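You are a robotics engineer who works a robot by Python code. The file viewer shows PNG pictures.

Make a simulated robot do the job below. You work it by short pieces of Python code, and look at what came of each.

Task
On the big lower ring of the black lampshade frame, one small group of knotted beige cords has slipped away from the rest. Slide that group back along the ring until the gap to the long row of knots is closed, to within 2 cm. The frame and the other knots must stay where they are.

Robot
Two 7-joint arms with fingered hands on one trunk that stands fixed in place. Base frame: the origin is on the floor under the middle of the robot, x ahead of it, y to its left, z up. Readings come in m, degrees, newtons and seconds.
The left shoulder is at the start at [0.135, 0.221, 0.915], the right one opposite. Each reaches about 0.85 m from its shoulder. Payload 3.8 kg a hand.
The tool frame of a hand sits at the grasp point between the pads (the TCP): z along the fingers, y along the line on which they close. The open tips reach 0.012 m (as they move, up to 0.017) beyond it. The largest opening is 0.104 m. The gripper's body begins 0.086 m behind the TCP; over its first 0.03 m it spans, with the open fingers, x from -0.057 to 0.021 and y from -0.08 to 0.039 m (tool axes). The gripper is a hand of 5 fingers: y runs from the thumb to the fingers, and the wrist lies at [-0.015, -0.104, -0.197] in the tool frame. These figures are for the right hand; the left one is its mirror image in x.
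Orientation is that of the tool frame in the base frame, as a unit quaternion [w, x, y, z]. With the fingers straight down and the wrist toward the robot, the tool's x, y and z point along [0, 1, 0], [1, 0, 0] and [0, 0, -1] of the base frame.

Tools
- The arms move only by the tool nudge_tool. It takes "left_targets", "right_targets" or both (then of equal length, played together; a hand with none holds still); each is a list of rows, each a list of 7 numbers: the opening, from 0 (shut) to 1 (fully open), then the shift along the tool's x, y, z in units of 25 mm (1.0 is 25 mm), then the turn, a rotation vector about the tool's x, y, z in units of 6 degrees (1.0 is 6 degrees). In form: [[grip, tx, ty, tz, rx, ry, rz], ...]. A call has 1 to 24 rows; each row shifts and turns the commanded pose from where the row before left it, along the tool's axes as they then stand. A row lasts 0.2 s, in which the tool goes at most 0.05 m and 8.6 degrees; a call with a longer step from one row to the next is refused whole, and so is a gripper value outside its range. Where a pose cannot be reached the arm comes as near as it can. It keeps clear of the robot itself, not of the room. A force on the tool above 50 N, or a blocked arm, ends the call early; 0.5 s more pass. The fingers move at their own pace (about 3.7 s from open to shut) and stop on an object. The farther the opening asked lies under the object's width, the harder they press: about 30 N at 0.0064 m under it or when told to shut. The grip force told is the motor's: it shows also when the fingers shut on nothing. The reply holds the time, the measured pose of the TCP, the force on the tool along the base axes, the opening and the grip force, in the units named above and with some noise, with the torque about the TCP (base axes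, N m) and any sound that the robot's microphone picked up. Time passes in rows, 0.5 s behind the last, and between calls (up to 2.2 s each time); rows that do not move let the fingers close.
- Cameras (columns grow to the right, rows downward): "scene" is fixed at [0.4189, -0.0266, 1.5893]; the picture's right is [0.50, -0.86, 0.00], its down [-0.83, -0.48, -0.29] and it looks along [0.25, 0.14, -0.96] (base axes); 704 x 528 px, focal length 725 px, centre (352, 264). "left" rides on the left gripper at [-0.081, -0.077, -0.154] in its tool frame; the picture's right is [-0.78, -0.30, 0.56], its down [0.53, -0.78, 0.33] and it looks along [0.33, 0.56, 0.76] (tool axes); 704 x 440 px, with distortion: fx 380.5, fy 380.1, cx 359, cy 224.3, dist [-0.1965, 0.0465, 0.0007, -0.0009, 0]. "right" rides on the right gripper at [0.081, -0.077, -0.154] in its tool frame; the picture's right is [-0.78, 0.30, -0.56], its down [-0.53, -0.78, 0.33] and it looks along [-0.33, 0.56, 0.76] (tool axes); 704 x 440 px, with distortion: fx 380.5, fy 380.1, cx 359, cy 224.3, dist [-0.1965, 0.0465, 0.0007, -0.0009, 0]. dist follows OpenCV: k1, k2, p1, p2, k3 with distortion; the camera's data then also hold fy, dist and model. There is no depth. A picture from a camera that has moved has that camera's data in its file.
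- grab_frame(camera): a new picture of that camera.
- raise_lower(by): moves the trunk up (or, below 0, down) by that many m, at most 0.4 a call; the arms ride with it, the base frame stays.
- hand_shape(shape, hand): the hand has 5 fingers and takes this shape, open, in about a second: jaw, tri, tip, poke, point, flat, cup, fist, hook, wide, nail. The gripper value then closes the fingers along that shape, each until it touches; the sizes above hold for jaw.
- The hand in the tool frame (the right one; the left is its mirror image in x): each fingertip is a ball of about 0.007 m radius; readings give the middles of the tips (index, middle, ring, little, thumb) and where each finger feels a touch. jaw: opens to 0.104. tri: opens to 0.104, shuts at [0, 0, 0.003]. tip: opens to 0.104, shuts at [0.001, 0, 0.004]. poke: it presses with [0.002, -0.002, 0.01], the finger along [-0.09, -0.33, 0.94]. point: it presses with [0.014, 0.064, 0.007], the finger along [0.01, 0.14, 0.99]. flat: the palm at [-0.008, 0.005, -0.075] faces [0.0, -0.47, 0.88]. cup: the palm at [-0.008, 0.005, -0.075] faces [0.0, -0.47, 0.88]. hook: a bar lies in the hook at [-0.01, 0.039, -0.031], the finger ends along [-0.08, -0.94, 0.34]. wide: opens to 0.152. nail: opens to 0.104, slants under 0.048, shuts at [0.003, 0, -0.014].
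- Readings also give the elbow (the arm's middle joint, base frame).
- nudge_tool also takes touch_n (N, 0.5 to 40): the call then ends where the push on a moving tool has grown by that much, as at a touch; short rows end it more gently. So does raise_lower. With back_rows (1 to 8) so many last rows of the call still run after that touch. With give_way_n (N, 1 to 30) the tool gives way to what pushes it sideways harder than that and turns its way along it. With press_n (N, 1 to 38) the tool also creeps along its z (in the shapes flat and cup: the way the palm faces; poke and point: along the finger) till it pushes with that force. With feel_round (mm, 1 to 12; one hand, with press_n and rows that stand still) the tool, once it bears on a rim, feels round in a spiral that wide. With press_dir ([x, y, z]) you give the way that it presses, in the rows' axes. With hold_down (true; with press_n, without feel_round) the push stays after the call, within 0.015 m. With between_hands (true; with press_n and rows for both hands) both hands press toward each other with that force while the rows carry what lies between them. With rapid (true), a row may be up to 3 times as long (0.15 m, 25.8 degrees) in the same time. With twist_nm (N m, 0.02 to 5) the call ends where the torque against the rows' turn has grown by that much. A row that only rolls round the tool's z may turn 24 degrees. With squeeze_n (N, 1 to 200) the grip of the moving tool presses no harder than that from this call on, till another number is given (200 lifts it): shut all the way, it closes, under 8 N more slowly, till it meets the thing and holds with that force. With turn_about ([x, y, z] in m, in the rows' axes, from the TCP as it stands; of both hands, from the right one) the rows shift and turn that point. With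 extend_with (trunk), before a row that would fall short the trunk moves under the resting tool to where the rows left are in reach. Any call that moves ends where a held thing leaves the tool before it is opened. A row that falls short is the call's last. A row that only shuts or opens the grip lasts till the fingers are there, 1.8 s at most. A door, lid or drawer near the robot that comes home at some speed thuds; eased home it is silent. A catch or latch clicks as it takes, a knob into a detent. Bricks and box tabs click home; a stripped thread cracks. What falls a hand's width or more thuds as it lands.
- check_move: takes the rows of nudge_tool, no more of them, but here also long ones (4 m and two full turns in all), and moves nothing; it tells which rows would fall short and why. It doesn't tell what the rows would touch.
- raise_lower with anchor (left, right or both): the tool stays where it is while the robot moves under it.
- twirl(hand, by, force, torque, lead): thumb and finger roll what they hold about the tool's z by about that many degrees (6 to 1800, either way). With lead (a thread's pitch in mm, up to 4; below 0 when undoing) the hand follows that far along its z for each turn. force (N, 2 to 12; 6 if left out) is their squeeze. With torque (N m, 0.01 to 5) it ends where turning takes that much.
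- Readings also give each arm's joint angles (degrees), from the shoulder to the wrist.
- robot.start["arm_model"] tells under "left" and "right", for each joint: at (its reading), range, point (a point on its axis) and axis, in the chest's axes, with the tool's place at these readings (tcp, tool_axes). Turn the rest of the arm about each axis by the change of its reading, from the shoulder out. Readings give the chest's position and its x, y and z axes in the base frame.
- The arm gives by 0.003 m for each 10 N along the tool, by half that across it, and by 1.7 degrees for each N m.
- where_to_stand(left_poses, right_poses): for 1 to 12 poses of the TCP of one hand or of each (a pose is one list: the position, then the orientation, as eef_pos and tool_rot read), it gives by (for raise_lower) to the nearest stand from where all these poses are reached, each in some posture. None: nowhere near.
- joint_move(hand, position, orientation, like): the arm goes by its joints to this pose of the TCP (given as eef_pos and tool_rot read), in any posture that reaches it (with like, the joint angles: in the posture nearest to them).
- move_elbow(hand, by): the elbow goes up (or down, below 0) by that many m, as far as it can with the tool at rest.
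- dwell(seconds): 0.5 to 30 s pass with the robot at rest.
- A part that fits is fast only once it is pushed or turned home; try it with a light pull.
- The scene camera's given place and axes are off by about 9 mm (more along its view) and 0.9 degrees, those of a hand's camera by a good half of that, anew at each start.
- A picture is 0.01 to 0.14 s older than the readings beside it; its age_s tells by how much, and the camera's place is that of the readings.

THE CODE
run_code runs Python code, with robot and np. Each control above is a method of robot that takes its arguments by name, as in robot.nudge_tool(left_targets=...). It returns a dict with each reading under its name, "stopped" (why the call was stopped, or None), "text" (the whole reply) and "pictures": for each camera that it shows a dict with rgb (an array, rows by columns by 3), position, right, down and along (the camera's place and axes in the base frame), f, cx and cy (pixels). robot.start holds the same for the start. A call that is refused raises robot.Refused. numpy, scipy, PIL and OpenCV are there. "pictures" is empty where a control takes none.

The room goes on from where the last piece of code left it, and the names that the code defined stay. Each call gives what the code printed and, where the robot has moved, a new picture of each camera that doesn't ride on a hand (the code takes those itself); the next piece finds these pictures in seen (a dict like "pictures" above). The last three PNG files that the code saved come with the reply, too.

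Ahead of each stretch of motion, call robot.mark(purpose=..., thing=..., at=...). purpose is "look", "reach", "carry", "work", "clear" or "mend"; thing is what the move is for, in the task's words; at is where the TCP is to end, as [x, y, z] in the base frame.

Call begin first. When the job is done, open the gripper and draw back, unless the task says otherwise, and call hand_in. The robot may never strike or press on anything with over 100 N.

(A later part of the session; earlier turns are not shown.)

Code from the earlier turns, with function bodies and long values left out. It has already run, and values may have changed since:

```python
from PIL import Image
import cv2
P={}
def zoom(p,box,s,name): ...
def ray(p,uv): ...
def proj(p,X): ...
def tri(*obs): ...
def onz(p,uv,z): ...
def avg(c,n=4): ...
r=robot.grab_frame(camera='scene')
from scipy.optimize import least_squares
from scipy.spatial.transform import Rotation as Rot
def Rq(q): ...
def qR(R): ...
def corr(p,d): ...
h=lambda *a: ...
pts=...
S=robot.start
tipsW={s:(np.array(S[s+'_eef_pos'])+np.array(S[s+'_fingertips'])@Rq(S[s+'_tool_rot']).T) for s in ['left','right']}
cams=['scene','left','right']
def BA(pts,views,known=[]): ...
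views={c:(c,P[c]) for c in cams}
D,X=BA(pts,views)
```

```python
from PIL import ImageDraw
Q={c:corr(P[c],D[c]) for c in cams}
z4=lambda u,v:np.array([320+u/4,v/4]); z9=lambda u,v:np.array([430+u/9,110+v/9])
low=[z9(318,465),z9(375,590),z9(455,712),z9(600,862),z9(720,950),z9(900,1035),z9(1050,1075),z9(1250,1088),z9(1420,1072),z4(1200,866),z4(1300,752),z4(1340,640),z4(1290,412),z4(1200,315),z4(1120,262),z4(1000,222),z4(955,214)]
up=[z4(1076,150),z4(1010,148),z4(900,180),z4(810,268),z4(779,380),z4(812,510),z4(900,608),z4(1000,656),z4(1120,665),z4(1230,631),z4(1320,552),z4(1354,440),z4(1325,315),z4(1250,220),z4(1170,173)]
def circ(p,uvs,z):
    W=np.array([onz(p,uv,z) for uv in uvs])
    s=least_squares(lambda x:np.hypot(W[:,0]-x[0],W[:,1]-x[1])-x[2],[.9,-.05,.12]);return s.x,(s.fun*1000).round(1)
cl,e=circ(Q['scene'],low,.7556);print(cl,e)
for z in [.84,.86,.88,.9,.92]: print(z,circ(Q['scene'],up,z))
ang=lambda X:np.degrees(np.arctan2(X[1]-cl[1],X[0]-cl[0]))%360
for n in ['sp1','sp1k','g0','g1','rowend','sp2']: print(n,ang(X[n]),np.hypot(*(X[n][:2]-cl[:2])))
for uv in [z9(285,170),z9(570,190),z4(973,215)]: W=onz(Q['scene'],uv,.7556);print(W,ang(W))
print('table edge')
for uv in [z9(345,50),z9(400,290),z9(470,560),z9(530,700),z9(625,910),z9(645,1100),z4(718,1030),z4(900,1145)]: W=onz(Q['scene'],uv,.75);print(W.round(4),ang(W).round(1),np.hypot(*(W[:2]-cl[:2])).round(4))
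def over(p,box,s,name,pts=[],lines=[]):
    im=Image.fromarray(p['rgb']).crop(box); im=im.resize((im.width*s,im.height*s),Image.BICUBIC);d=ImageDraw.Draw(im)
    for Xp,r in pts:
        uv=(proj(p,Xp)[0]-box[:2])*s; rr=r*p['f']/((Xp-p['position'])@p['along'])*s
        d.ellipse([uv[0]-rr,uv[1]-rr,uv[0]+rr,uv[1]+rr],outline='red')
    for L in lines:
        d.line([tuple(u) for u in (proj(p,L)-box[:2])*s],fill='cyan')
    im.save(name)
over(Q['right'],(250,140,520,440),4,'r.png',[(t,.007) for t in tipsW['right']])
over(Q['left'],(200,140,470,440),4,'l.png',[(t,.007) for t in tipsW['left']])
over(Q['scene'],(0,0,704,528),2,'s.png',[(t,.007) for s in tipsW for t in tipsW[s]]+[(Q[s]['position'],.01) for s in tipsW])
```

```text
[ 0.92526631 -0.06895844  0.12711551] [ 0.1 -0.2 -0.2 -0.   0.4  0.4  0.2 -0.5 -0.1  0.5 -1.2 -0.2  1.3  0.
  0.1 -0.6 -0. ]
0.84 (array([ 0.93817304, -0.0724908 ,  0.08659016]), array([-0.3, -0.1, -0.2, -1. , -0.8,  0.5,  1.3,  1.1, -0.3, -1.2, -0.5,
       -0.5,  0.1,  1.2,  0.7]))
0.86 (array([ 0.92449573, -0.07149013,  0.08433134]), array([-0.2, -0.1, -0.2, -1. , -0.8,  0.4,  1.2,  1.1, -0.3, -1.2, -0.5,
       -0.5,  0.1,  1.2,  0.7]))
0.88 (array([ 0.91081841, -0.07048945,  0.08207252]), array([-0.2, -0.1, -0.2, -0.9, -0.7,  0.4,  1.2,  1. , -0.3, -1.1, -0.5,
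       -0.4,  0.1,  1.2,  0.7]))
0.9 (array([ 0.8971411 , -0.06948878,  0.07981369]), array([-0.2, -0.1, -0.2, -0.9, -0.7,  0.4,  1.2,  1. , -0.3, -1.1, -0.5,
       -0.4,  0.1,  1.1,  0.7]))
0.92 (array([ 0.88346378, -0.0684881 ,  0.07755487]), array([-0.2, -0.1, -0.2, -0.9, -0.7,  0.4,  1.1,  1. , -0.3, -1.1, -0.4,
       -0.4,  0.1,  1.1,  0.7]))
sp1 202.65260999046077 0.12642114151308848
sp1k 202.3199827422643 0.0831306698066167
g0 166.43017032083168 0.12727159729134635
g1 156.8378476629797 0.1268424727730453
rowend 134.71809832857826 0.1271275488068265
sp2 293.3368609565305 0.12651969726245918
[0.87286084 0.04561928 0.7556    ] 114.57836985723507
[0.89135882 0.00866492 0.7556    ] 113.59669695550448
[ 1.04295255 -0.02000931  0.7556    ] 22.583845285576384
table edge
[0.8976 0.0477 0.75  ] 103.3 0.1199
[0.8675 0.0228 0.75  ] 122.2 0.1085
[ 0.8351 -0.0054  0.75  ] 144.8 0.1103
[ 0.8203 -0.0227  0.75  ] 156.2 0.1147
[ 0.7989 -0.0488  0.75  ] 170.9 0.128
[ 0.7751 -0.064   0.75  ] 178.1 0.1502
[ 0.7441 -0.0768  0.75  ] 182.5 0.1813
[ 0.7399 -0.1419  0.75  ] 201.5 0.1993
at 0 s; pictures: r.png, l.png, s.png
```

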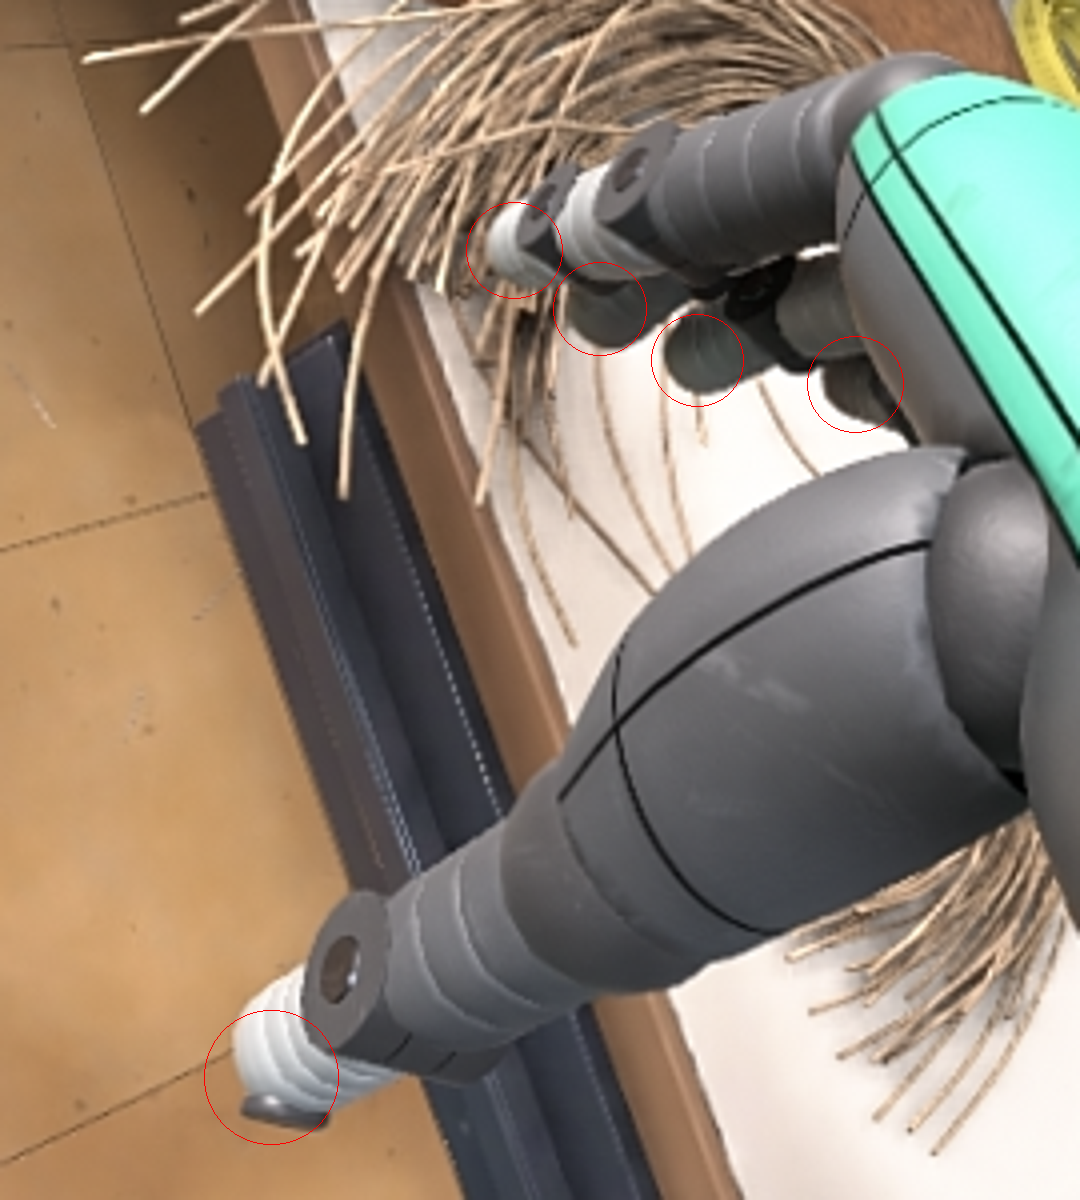

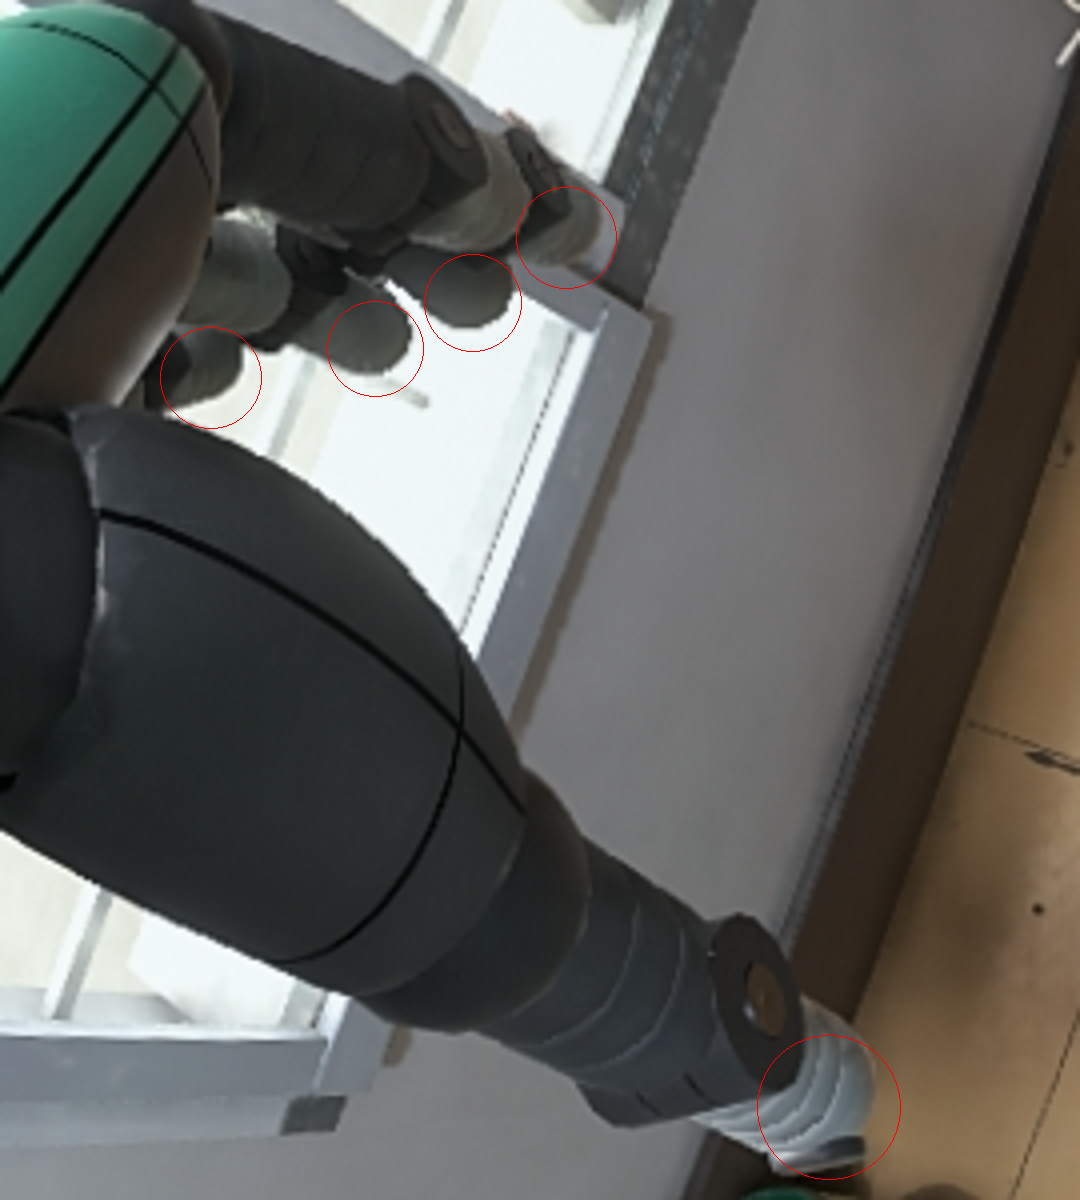

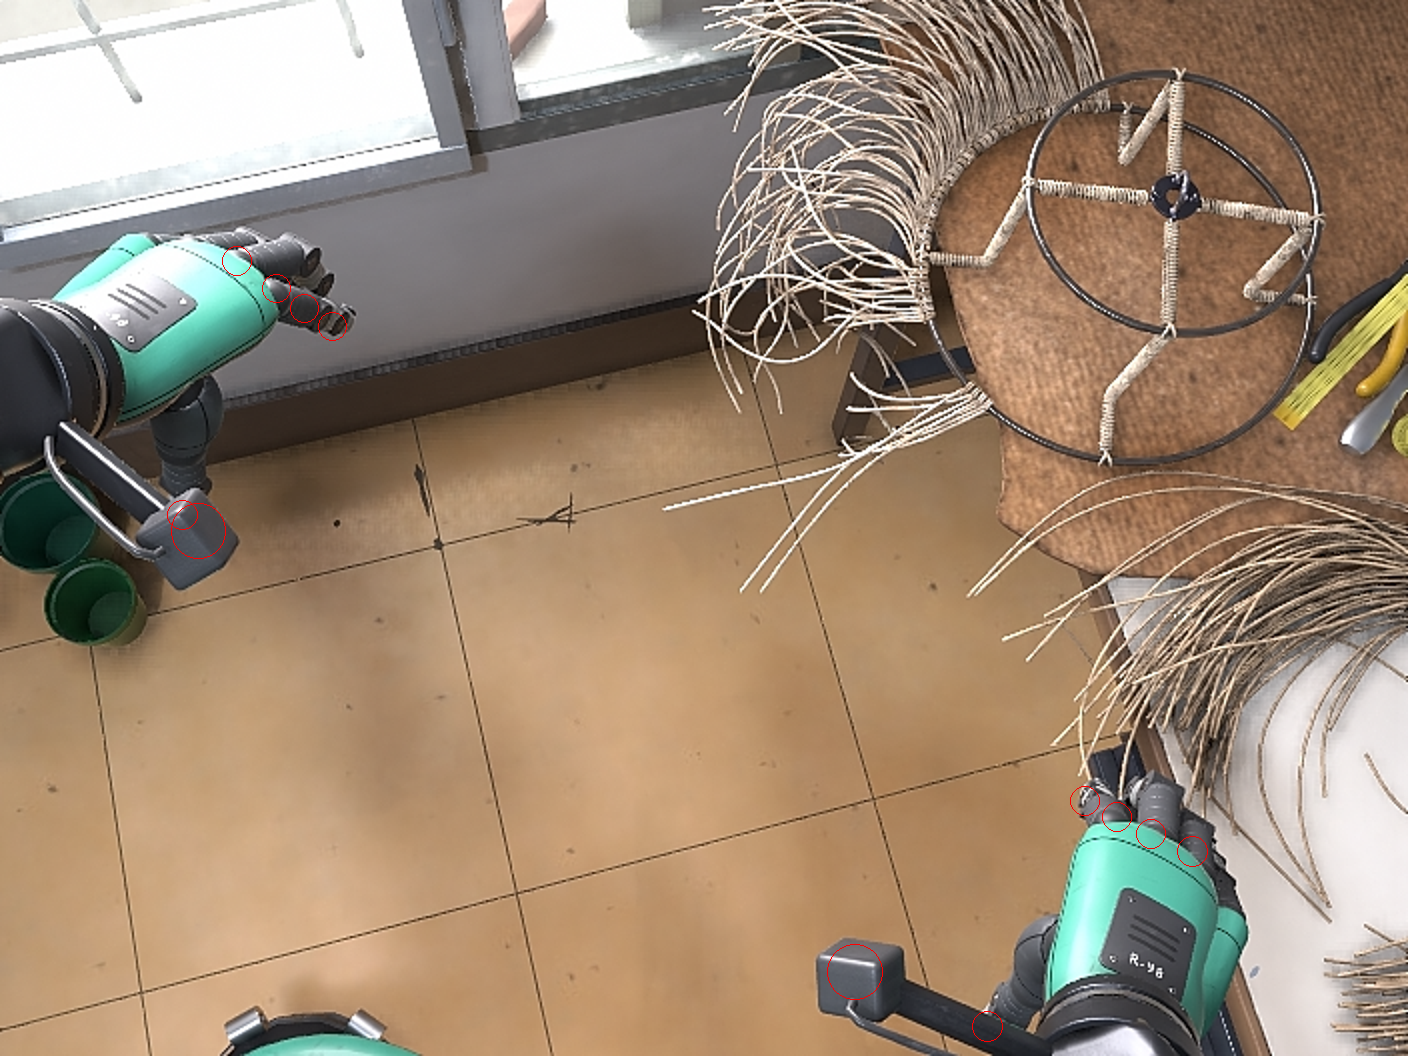

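```python
from scipy.spatial.transform import Slerp
UP=np.array([0,0,1.])
def ori(yaw,tilt,roll=0):
    y,t=np.radians([yaw,tilt]);f=np.array([np.cos(y),np.sin(y),0]);l=np.array([-np.sin(y),np.cos(y),0])
    R=np.stack([l,f*np.cos(t)+UP*np.sin(t),f*np.sin(t)-UP*np.cos(t)],1)
    return Rot.from_rotvec(f*np.radians(roll)).as_matrix()@R
def ringpt(th,r,z): return np.array([cl[0]+r*np.cos(np.radians(th)),cl[1]+r*np.sin(np.radians(th)),z])
def rows_from(p0,R0,poses,g=1.):
    out=[]
    for p,R in poses:
        out.append([g,*(R0.T@(p-p0)/.025),*(np.degrees(Rot.from_matrix(R0.T@R).as_rotvec())/6)]);p0,R0=p,R
    return [[float(v) for v in r] for r in out]
def path(p0,R0,p1,R1,n,ctrl=None,ease=True):
    sl=Slerp([0,1],Rot.from_matrix([R0,R1]));out=[]
    c=(p0+p1)/2 if ctrl is None else np.array(ctrl)
    for i in range(1,n+1):
        s=i/n
        if ease: s=(1-np.cos(np.pi*s))/2
        out.append(((1-s)**2*p0+2*s*(1-s)*c+s*s*p1,sl(s).as_matrix()))
    return out
def pose(r,s): return np.array(r[s+'_eef_pos']),Rq(r[s+'_tool_rot'])
last=S
RR=ori(32,28); pR=ringpt(218,.084,.862)-RR@np.array([-.012,.085,-.03])
RL=ori(-32,20); tipL=np.array([-.002,0,.003])
pL0=ringpt(173,.137,.759)-RL@tipL; pL1=ringpt(147,.137,.759)-RL@tipL
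print(pR,pL0,pL1)
print(robot.where_to_stand(left_poses=[[*pL0,*qR(RL)],[*pL1,*qR(RL)]],right_poses=[[*pR,*qR(RR)],[*(pR+.03*UP),*qR(RR)]])['text'])
l=rows_from(*pose(S,'left'),path(*pose(S,'left'),pL0+.04*UP,RL,16)+[(pL0,RL),(pL1,RL)])
r=rows_from(*pose(S,'right'),path(*pose(S,'right'),pR+.03*UP,RR,16)+[(pR,RR),(pR,RR)])
print(robot.check_move(left_targets=l,right_targets=r)['text'])
# wall / window position
for uv in [h(222,462),h(415,418),h(700,352)]: print('wall foot',onz(Q['scene'],uv,0))
print('window corner',tri((Q['scene'],h(471,170)),(Q['left'],h(727,438))))
```

```text
[ 0.80101193 -0.1428047   0.79560649] [ 0.78947717 -0.05002252  0.76181908] [0.81055813 0.00789693 0.76181908]
by: 0.0
every row is in reach
left fingertips at the last pose, as now bent (base frame): [[0.854, -0.025, 0.779], [0.864, -0.012, 0.778], [0.872, 0.003, 0.782], [0.873, 0.021, 0.799], [0.763, 0.038, 0.74]]
right fingertips at the last pose, as now bent (base frame): [[0.843, -0.11, 0.822], [0.853, -0.124, 0.822], [0.86, -0.139, 0.825], [0.859, -0.158, 0.841], [0.758, -0.17, 0.768]]
wall foot [0.62687472 0.69506808 0.        ]
wall foot [0.78676435 0.53366123 0.        ]
wall foot [1.03146469 0.28846944 0.        ]
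window corner (array([0.86921575, 0.42610665, 0.53441742]), [np.float64(0.00029441954843175235), np.float64(0.00029441954843176726)])
at 0 s; pictures: scene
```

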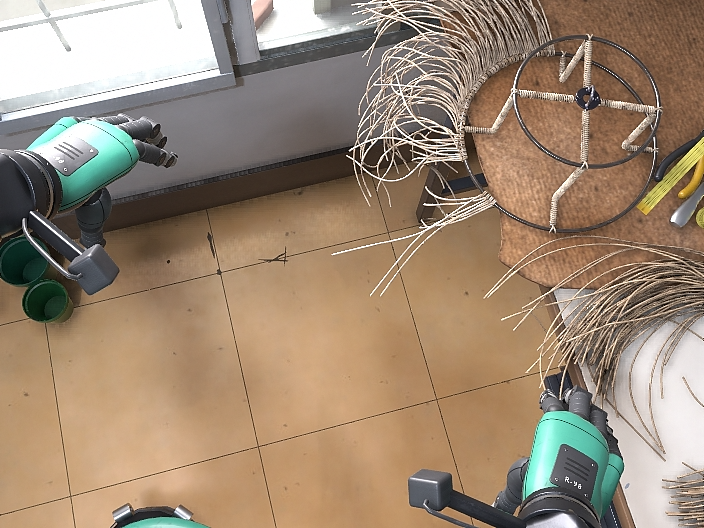

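```python
robot.mark(purpose='reach',thing='black lampshade frame (to steady it)',at=pR.tolist())
last=robot.hand_shape(shape='flat',hand='right')
robot.mark(purpose='reach',thing='small group of knotted beige cords',at=pL0.tolist())
last=robot.hand_shape(shape='poke',hand='left')
print(last['text'])
for c in ['left','right']: zoom(avg(c,1),(0,0,704,440),2,c[0]+'.png')
print('R tips at goal',(pR+np.array(last['right_fingertips'])@RR.T).round(4))
print('L tips at goal',(pL0+np.array(last['left_fingertips'])@RL.T).round(4))
```

```text
time_s: 2.5
left_eef_pos: [0.5296, 0.2686, 0.9444]
left_tool_rot: [0.0, 0.707, 0.707, 0.001]
left_contact_force: [-0.8, -0.1, -0.2]
left_ft_torque: [0.0, -0.01, 0.0]
left_grip_width: 0.0001
left_grip_force: 0.1
left_shape: poke
left_fingertips: [[-0.0003, 0.0129, 0.0061], [0.008, -0.0032, -0.0422], [0.0255, -0.007, -0.0488], [0.0378, -0.0085, -0.0564], [-0.037, 0.0391, -0.031]]
left_joint angles: [98.6, 56.6, -24.2, 117.5, 71.6, -115.2, 40.4]
left_elbow: [0.3039, 0.4575, 0.8862]
right_eef_pos: [0.5219, -0.1785, 0.8984]
right_tool_rot: [-0.001, 0.707, 0.707, -0.002]
right_contact_force: [0.3, -0.1, -0.2]
right_ft_torque: [-0.03, -0.02, 0.01]
right_grip_width: 0.0963
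right_grip_force: 0.1
right_shape: flat
right_fingertips: [[0.0117, 0.0963, -0.025], [-0.0094, 0.1056, -0.0196], [-0.0335, 0.0978, -0.0241], [-0.0534, 0.0723, -0.0329], [0.0403, 0.0568, -0.0469]]
right_joint angles: [99.5, 48.1, -35.1, 125.8, 66.6, -115.2, 55.6]
right_elbow: [0.3416, -0.4261, 0.8797]
trunk travel left (down, up): [-0.034, 0.423]
chest position: [0.0991, 0.001, 0.9312]
chest axes: [[0.8949, 0.0, -0.4462], [0.0, 1.0, 0.0], [0.4462, 0.0, 0.8949]]
R tips at goal [[ 0.857  -0.094   0.8629]
 [ 0.8773 -0.1062  0.8625]
 [ 0.8824 -0.1315  0.8628]
 [ 0.8703 -0.1624  0.8586]
 [ 0.8035 -0.0937  0.8637]]
L tips at goal [[ 0.8014 -0.0578  0.7605]
 [ 0.7789 -0.034   0.8004]
 [ 0.7833 -0.0161  0.8053]
 [ 0.7864 -0.0035  0.8119]
 [ 0.792  -0.0953  0.8043]]
at 2 s; pictures: scene, l.png, r.png
```

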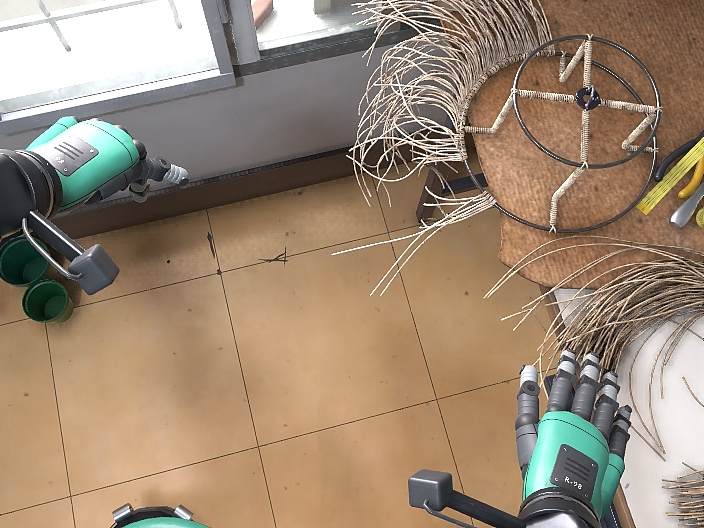

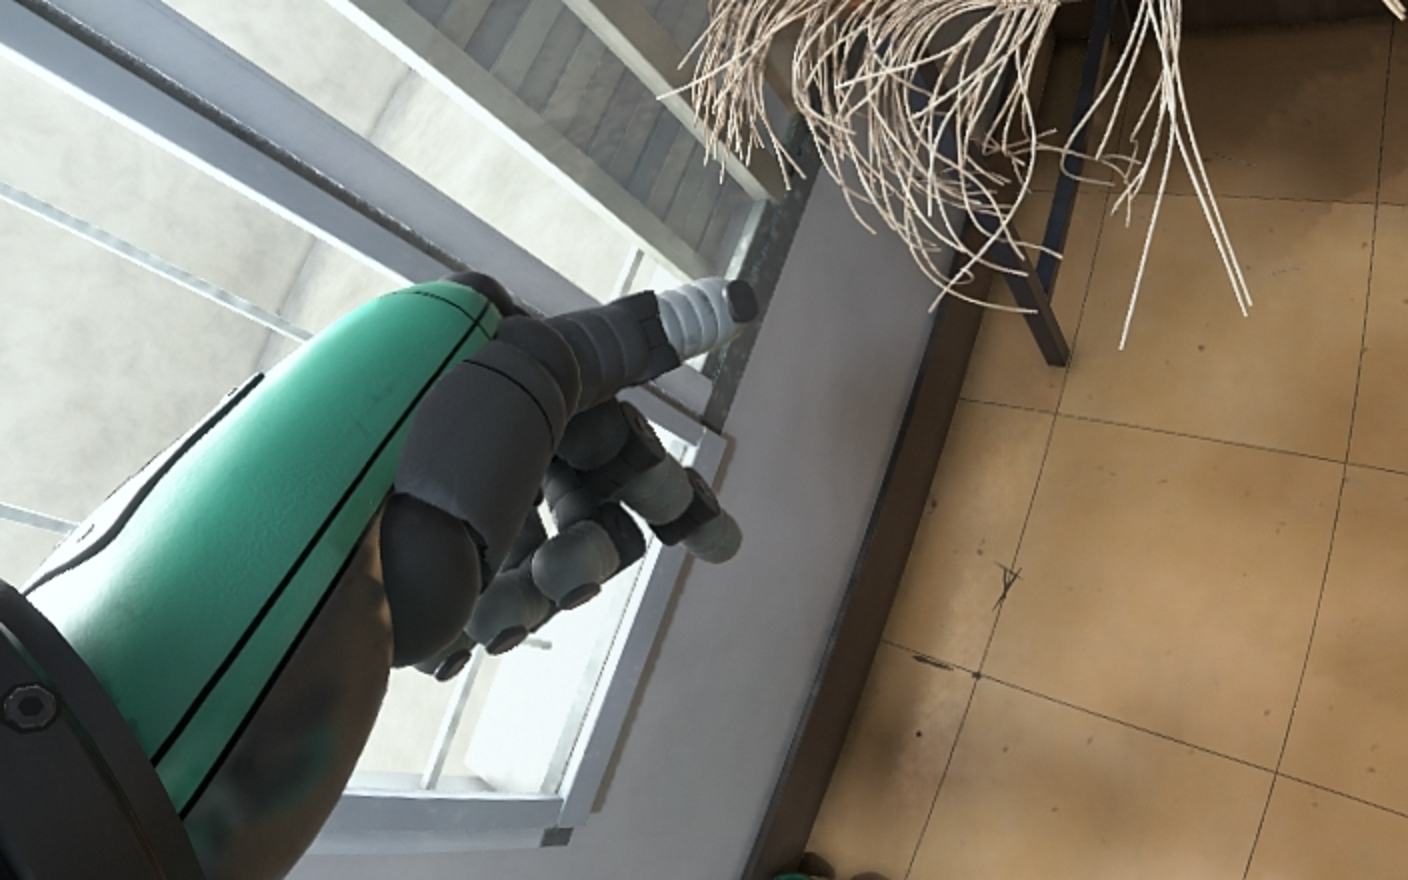

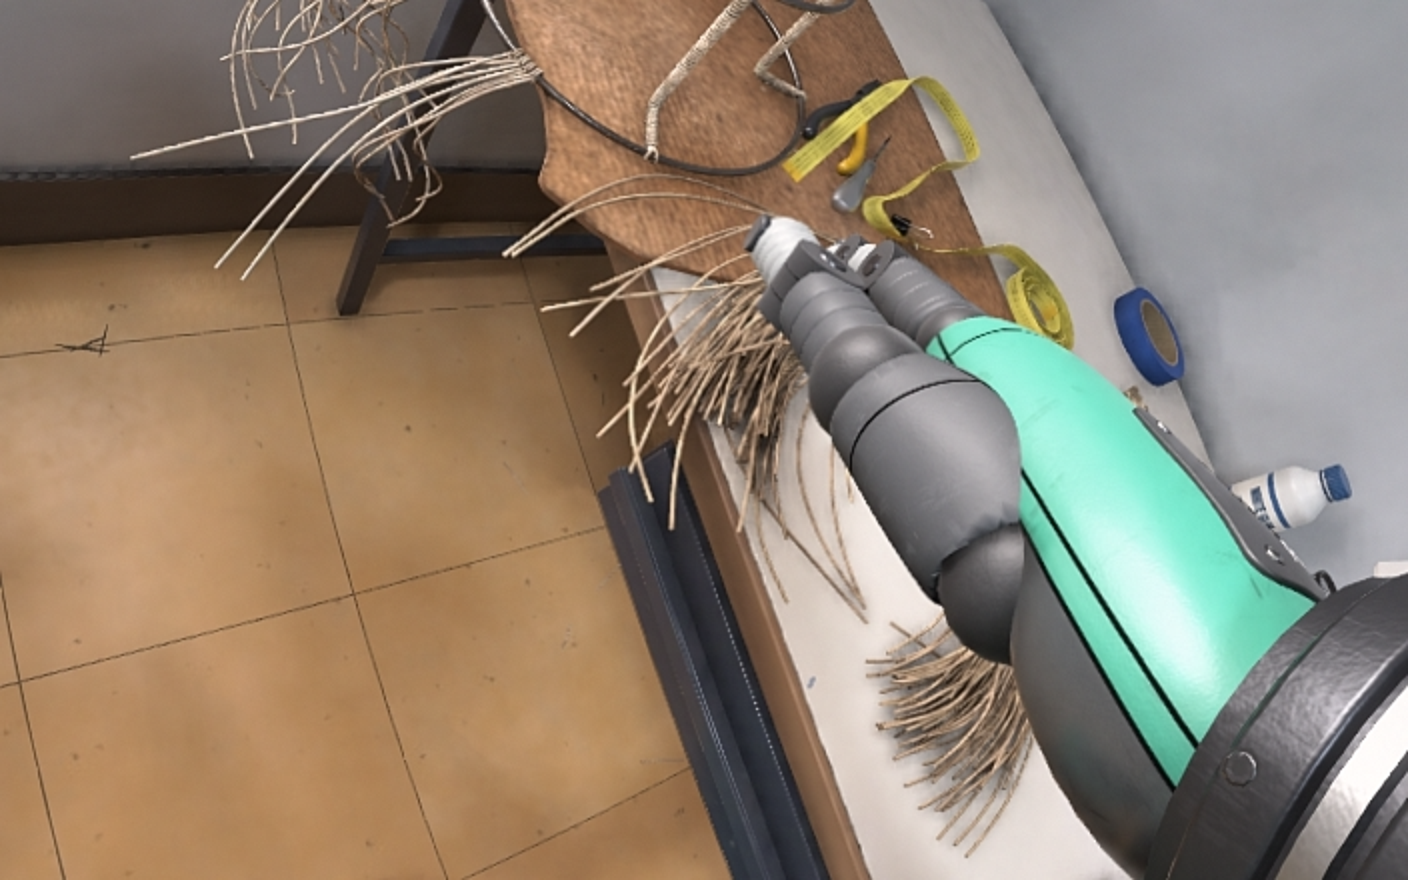

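```python
tR=np.array(last['right_fingertips']);tL=np.array(last['left_fingertips'])
RR=ori(42,27); pR=ringpt(246,.062,.859+.0025+.007)-RR@tR[1]
W=pR+tR@RR.T
print(pR);print(W.round(4),[round(ang(w)) for w in W],np.hypot(*(W[:,:2]-cl[:2]).T).round(3))
RL=ori(-25,20); tipL=tL[0]
pL0=ringpt(174,.137,.759)-RL@tipL; pL1=ringpt(147,.137,.759)-RL@tipL
print((pL0+tL@RL.T).round(4))
print('cams',pR+RR@[.081,-.077,-.154],pL0+RL@[-.081,-.077,-.154],'wrists',pR+RR@[-.015,-.104,-.197],pL0+RL@[.015,-.104,-.197])
hovR=pR+.025*UP; hovL=pL0+.035*UP
pathL=path(*pose(last,'left'),hovL,RL,18,ctrl=[.73,.02,.89])
pathR=path(*pose(last,'right'),hovR,RR,18,ctrl=[.76,-.21,.89])
l=rows_from(*pose(last,'left'),pathL+[(pL0,RL),(pL1,RL)])
r=rows_from(*pose(last,'right'),pathR+[(pR,RR),(pR,RR)])
print(np.linalg.norm(np.array(l)[:,1:4],axis=1).round(2))
print([round(float(np.linalg.norm(a[0]+a[1]@[-.081,-.077,-.154]-b[0]-b[1]@[.081,-.077,-.154])),3) for a,b in zip(pathL,pathR)])
print(robot.check_move(left_targets=l,right_targets=r)['text'])
# top junction heights from known radius/angle
for uv,th in [(z9(1392,505),202.6),(z4(778,368),113),(z4(1076,150),22.6),(z4(1354,438),293)]:
    o,d=ray(Q['scene'],uv);T=ringpt(th,.0835,0);t=(T[:2]-o[:2])@d[:2]/(d[:2]@d[:2]);print(o+t*d,T[:2])
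```

```text
[ 0.83044876 -0.17561732  0.80309488]
[[ 0.878  -0.1171  0.8691]
 [ 0.9    -0.1256  0.8685]
 [ 0.9095 -0.1495  0.869 ]
 [ 0.903  -0.1822  0.8652]
 [ 0.8253 -0.1261  0.8707]] [225, 246, 259, 259, 210] [0.068 0.062 0.082 0.115 0.115]
[[ 0.789  -0.0546  0.759 ]
 [ 0.7638 -0.0337  0.7989]
 [ 0.766  -0.0154  0.8038]
 [ 0.7675 -0.0026  0.8104]
 [ 0.7843 -0.0929  0.8028]]
cams [ 0.67330724 -0.20811193  0.90535261] [ 0.62872103 -0.06893349  0.87869718] wrists [ 0.70515844 -0.30861372  0.93140815] [0.63296887 0.03500999 0.90986942]
[0.2  0.58 0.92 1.21 1.43 1.58 1.64 1.63 1.55 1.43 1.27 1.09 0.91 0.73
 0.55 0.39 0.23 0.08 1.4  2.56]
[0.286, 0.279, 0.268, 0.254, 0.237, 0.22, 0.203, 0.188, 0.174, 0.164, 0.156, 0.15, 0.147, 0.146, 0.146, 0.146, 0.147, 0.147]
every row is in reach
left fingertips at the last pose, as now bent (base frame): [[0.809, 0.006, 0.759], [0.785, 0.029, 0.799], [0.786, 0.046, 0.805], [0.788, 0.059, 0.811], [0.805, -0.031, 0.803]]
right fingertips at the last pose, as now bent (base frame): [[0.877, -0.117, 0.871], [0.901, -0.126, 0.87], [0.909, -0.149, 0.871], [0.904, -0.183, 0.868], [0.825, -0.126, 0.873]]
[ 0.84748019 -0.10530019  0.85974547] [ 0.84817825 -0.1010471 ]
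[0.89285064 0.00535138 0.85589242] [0.89264026 0.00790371]
[ 1.00234049 -0.03866825  0.85945372] [ 1.00235436 -0.03686978]
[ 0.9572039  -0.14907491  0.85920459] [ 0.95789235 -0.1458206 ]
at 2 s; pictures: scene
```

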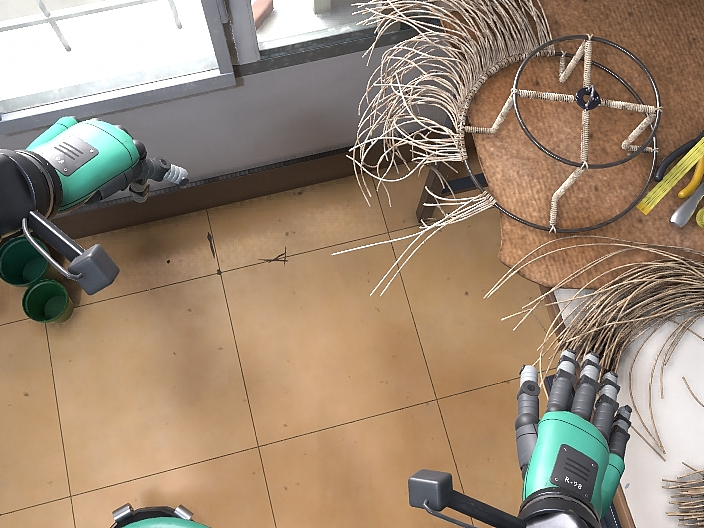

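```python
pR=ringpt(245,.055,.859+.0025+.007)-RR@tR[1]; hovR=pR+.022*UP; hovL=pL0+.03*UP
pathL=path(*pose(last,'left'),hovL,RL,18,ctrl=[.73,.02,.89])
pathR=path(*pose(last,'right'),hovR,RR,18,ctrl=[.76,-.21,.89])
robot.mark(purpose='reach',thing='small group of knotted beige cords (left hand) and lampshade frame (right hand)',at=hovL.tolist())
last=robot.nudge_tool(left_targets=rows_from(*pose(last,'left'),pathL),right_targets=rows_from(*pose(last,'right'),pathR))
print(last['text']);print(hovL,hovR)
P1={c:avg(c) for c in cams}
for c in ['left','right']: zoom(P1[c],(0,0,704,440),2,c[0]+'.png')
```

```text
time_s: 6.8
left_eef_pos: [0.7752, -0.0468, 0.7916]
left_tool_rot: [0.145, 0.83, 0.531, 0.091]
left_contact_force: [0.6, 0.7, -0.1]
left_ft_torque: [0.02, -0.02, 0.01]
left_grip_width: 0.0001
left_grip_force: 0.1
left_shape: poke
left_fingertips: [[-0.0029, 0.0, 0.003], [0.0092, -0.0026, -0.047], [0.0248, -0.0064, -0.0553], [0.0368, -0.0089, -0.0619], [-0.0062, -0.0031, -0.041]]
left_joint angles: [100.1, 14.0, -60.5, 74.1, 39.9, -58.0, 30.6]
left_elbow: [0.416, 0.2664, 0.8432]
right_eef_pos: [0.8333, -0.1699, 0.827]
right_tool_rot: [0.094, 0.397, 0.887, 0.215]
right_contact_force: [-0.6, 0.1, 0.4]
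right_ft_torque: [-0.02, -0.03, 0.03]
right_grip_width: 0.0963
right_grip_force: 0.2
right_shape: flat
right_fingertips: [[0.0117, 0.0963, -0.025], [-0.0094, 0.1056, -0.0196], [-0.0309, 0.0975, -0.0235], [-0.0547, 0.0742, -0.0337], [0.0403, 0.0568, -0.0469]]
right_joint angles: [97.6, 27.0, -36.5, 54.4, 81.5, -57.0, -35.1]
right_elbow: [0.3936, -0.3376, 0.8444]
left joints allow a turn about the tool's z of: [70.0, -90.0]
right joints allow a turn about the tool's z of: [120.0, -20.0]
trunk travel left (down, up): [-0.034, 0.423]
chest position: [0.1, -0.0001, 0.9317]
chest axes: [[0.8943, 0.0, -0.4475], [0.0, 1.0, 0.0001], [0.4475, 0.0, 0.8943]]
[ 0.77626645 -0.04836144  0.79032007] [ 0.83242242 -0.16882443  0.82509488]
at 7 s; pictures: scene, l.png, r.png
```

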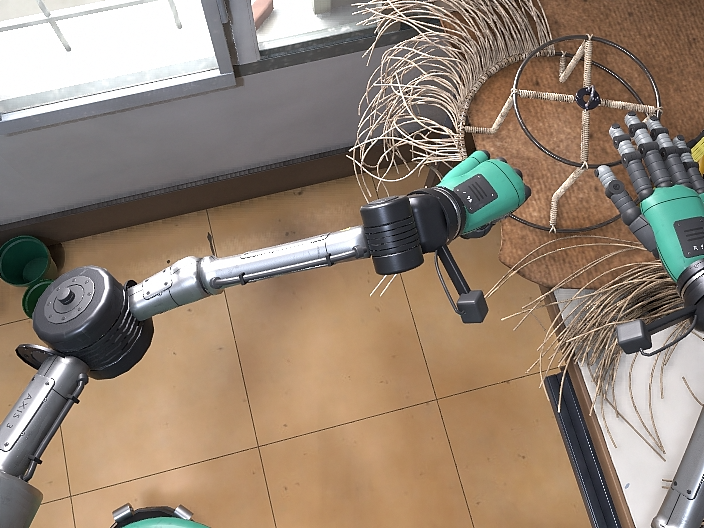

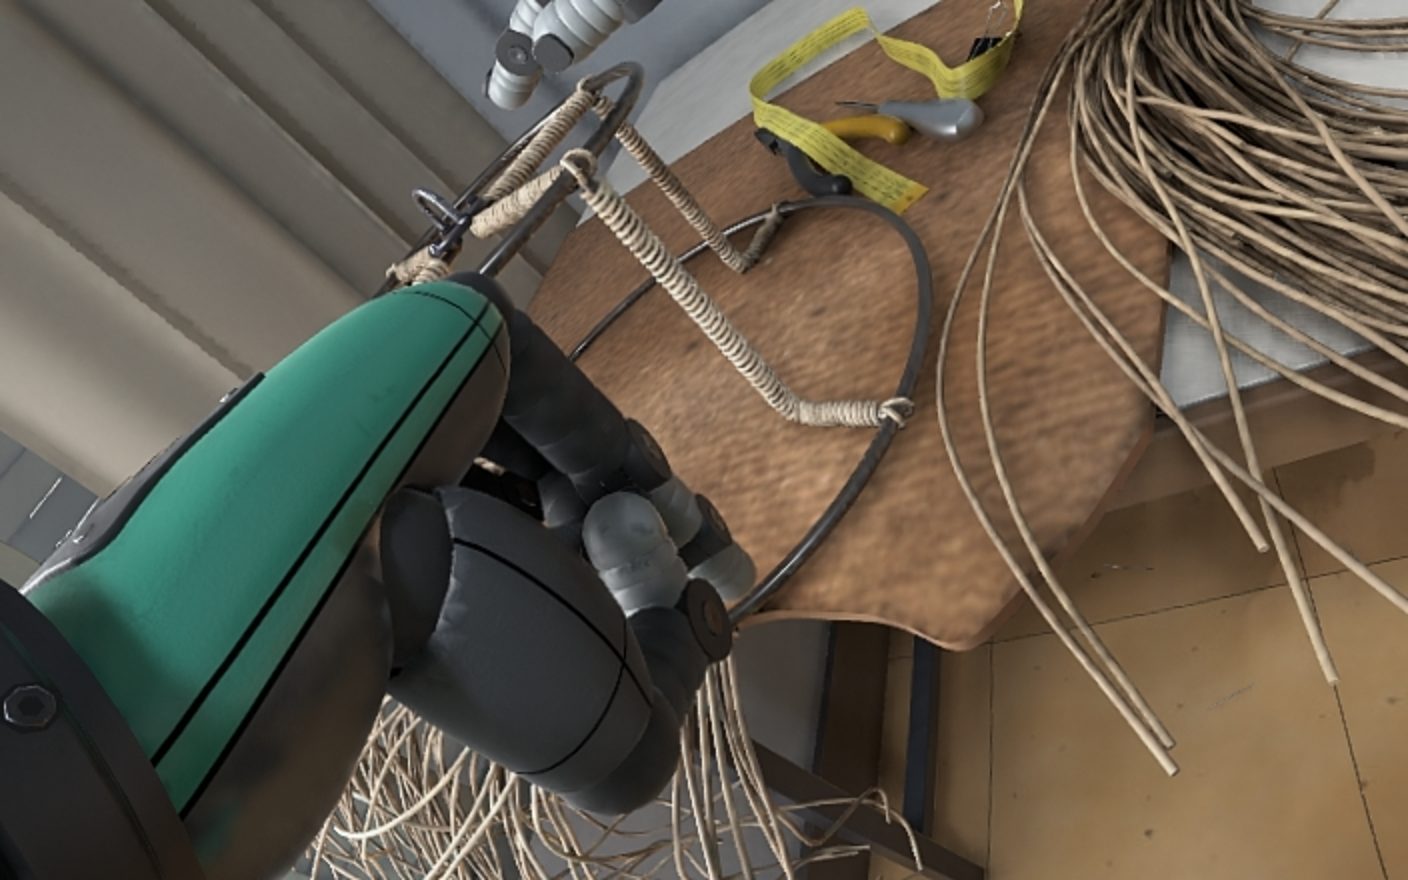

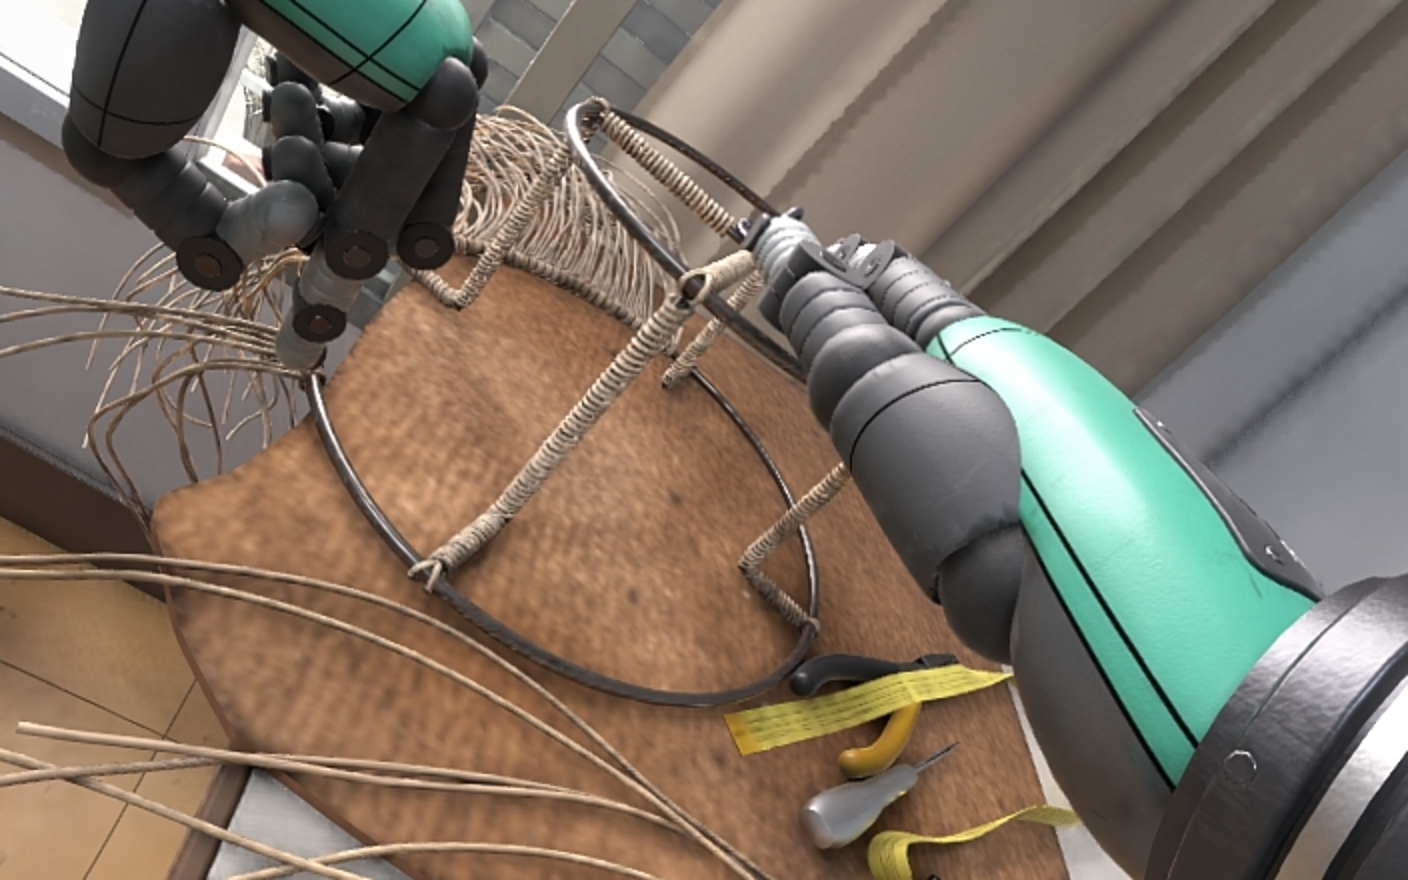

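```python
views.update({'L1':('left',P1['left']),'R1':('right',P1['right'])})
pts['sp1'][1].update(L1=h(896,411),R1=h(428,574))
pts['sp1k'][1].update(L1=h(796,411))
pts['sp2'][1].update(L1=h(778,211),R1=h(812,628))
pts['sp2k'][1].update(L1=h(743,265),R1=h(746,564))
pts['tape'][1].update(L1=h(929,189),R1=h(743,755))
pts['g0'][1].update(R1=h(313,378))
pts['c4'][1].update(L1=h(1175,772))
pts['c5'][1].update(L1=h(1264,549),R1=h(19,727))
pts['c6'][1].update(L1=h(1333,682))
pts['top1']=(None,{'scene':z9(1392,505),'L1':h(578,165),'R1':h(694,286)})
pts['top0']=(None,{'scene':z4(778,368),'R1':h(594,108)})
pts['top2']=(None,{'scene':z4(1354,438),'L1':h(589,88)})
pts['sp0k']=(None,{'scene':z9(570,185),'R1':h(459,300)})
T1={s:pose(last,s)[0]+np.array(last[s+'_fingertips'])@pose(last,s)[1].T for s in ['left','right']}
D,X=BA(pts,views)
Q={v:corr(p,D[c]) for v,(c,p) in views.items()}
zr=np.mean([X[n][2] for n in ['sp1','g0','g1']]);cl,e=circ(Q['scene'],low,zr);print(cl,zr,e)
zu=np.mean([X[n][2] for n in ['top0','top1','top2']]);cu,e=circ(Q['scene'],up,zu);print(cu,zu)
ringL=np.array([ringpt(t,cl[2],zr) for t in range(0,361,3)])
tp=[(t,.007) for s in T1 for t in T1[s]]
over(Q['R1'],(60,60,300,320),5,'r.png',tp,[ringL])
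over(Q['L1'],(200,0,520,360),4,'l.png',tp,[ringL])
qs=corr(P1['scene'],D['scene']);over(qs,(440,20,704,260),5,'s.png',tp,[ringL])
```

```text
t1 [ 0.6701  0.4267 -0.    ] [-0.1  0.   0.  -0.1]
t2 [9.538e-01 1.400e-01 3.000e-04] [-0.4 -0.3 -0.1 -0.2  0.3  0.7]
t3 [ 6.711e-01 -1.426e-01  1.000e-04] [ 0.  -0.  -0.1  0.   0.1  0.1]
t4 [3.865e-01 1.403e-01 1.000e-04] [ 0.5  0.8 -0.3  0.4 -0.1 -0.9]
t5 [ 1.2368e+00 -1.4040e-01 -6.0000e-04] [ 0.6 -0.5 -0.6 -0.5]
m1 [ 0.6319  0.541  -0.    ] [ 0.   0.3 -0.3 -0.2]
m2 [ 0.9173 -0.0862  0.    ] [-0.1 -0.   0.1  0.3  0.4 -0.1]
m3 [7.807e-01 3.164e-01 5.000e-04] [ 0.2 -0.6  0.1  0.6  0.1  0.3]
c1 [0.6602 0.1199 0.6698] [-0.5 -0.2  0.2 -0.1  0.2  0.1]
c2 [0.6416 0.0475 0.6535] [-0.2 -0.3  0.2  0.1  0.1  0. ]
c3 [0.6518 0.0364 0.6394] [-0.  -0.1 -0.1 -0.3 -0.2  0.3]
c4 [ 0.6847 -0.0817  0.7518] [-0.6  0.6 -0.6 -0.1 -0.1 -0.4]
c5 [ 0.6961 -0.1275  0.7549] [ 20.1 -10.6  23.3  -9.5   0.3   1.2  -0.3   0.3]
c6 [ 0.6806 -0.1225  0.7184] [ -8.2  -5.7 -15.5   0.8   0.3  -1.3]
c7 [0.8469 0.2039 0.5492] [-0.1  0.  -0.2 -0.4 -0.1  0.3]
sp1 [ 0.8047 -0.1152  0.762 ] [ 0.2  0.3 -0.2  0.1  0.1  0.1  0.2 -0.2]
sp1k [ 0.8453 -0.099   0.7618] [ 0.7  0.6 -0.2  1.2 -1.   0.2]
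sp2 [ 0.9728 -0.1828  0.7618] [ 0.5 -0.5 -0.   0.3  0.7 -0.2 -0.5 -0.8]
sp2k [ 0.954  -0.1452  0.7646] [ 0.3  0.5 -0.   0.2 -0.6  0.3  0.1  0.1]
g0 [ 0.7975 -0.0368  0.7632] [-0.1 -0.2  0.4 -0.6 -0.4  0.3]
g1 [ 0.8049 -0.0168  0.7621] [ 0.2  0.  -0.2 -0.1]
rowend [0.8346 0.024  0.756 ] [ 0.   0.1 -0.1 -0. ]
tape [ 0.8865 -0.2096  0.7572] [ 0.6 -0.  -0.1 -0.3  0.1 -0.1 -0.3 -0.1]
top1 [ 0.8406 -0.1022  0.8697] [-0.2  0.4  0.1  0.3  0.5 -0.2]
top0 [0.8833 0.008  0.8691] [-0.7  0.3  0.5  0.1]
top2 [ 0.9495 -0.146   0.8698] [ 0.4  0.4 -0.3  0.2]
sp0k [0.8853 0.0117 0.7651] [-0.7  0.4  0.6  0. ]
scene [ -0.8   3.7 -22.2] [-0.12  1.4  -0.44]
left [0.2 2.  5.4] [ 0.08 -0.27 -0.24]
right [-0.9 -0.6 -9.7] [-0.2  -0.16 -0.18]
[ 0.92102891 -0.06631407  0.12675937] 0.7624239883472729 [ 0.1 -0.2 -0.1  0.   0.4  0.4  0.2 -0.5 -0.1  0.5 -1.2 -0.2  1.4  0.1
  0.1 -0.7 -0.1]
[ 0.91793717 -0.06861733  0.08372962] 0.8695456223355089
at 7 s; pictures: r.png, l.png, s.png
```

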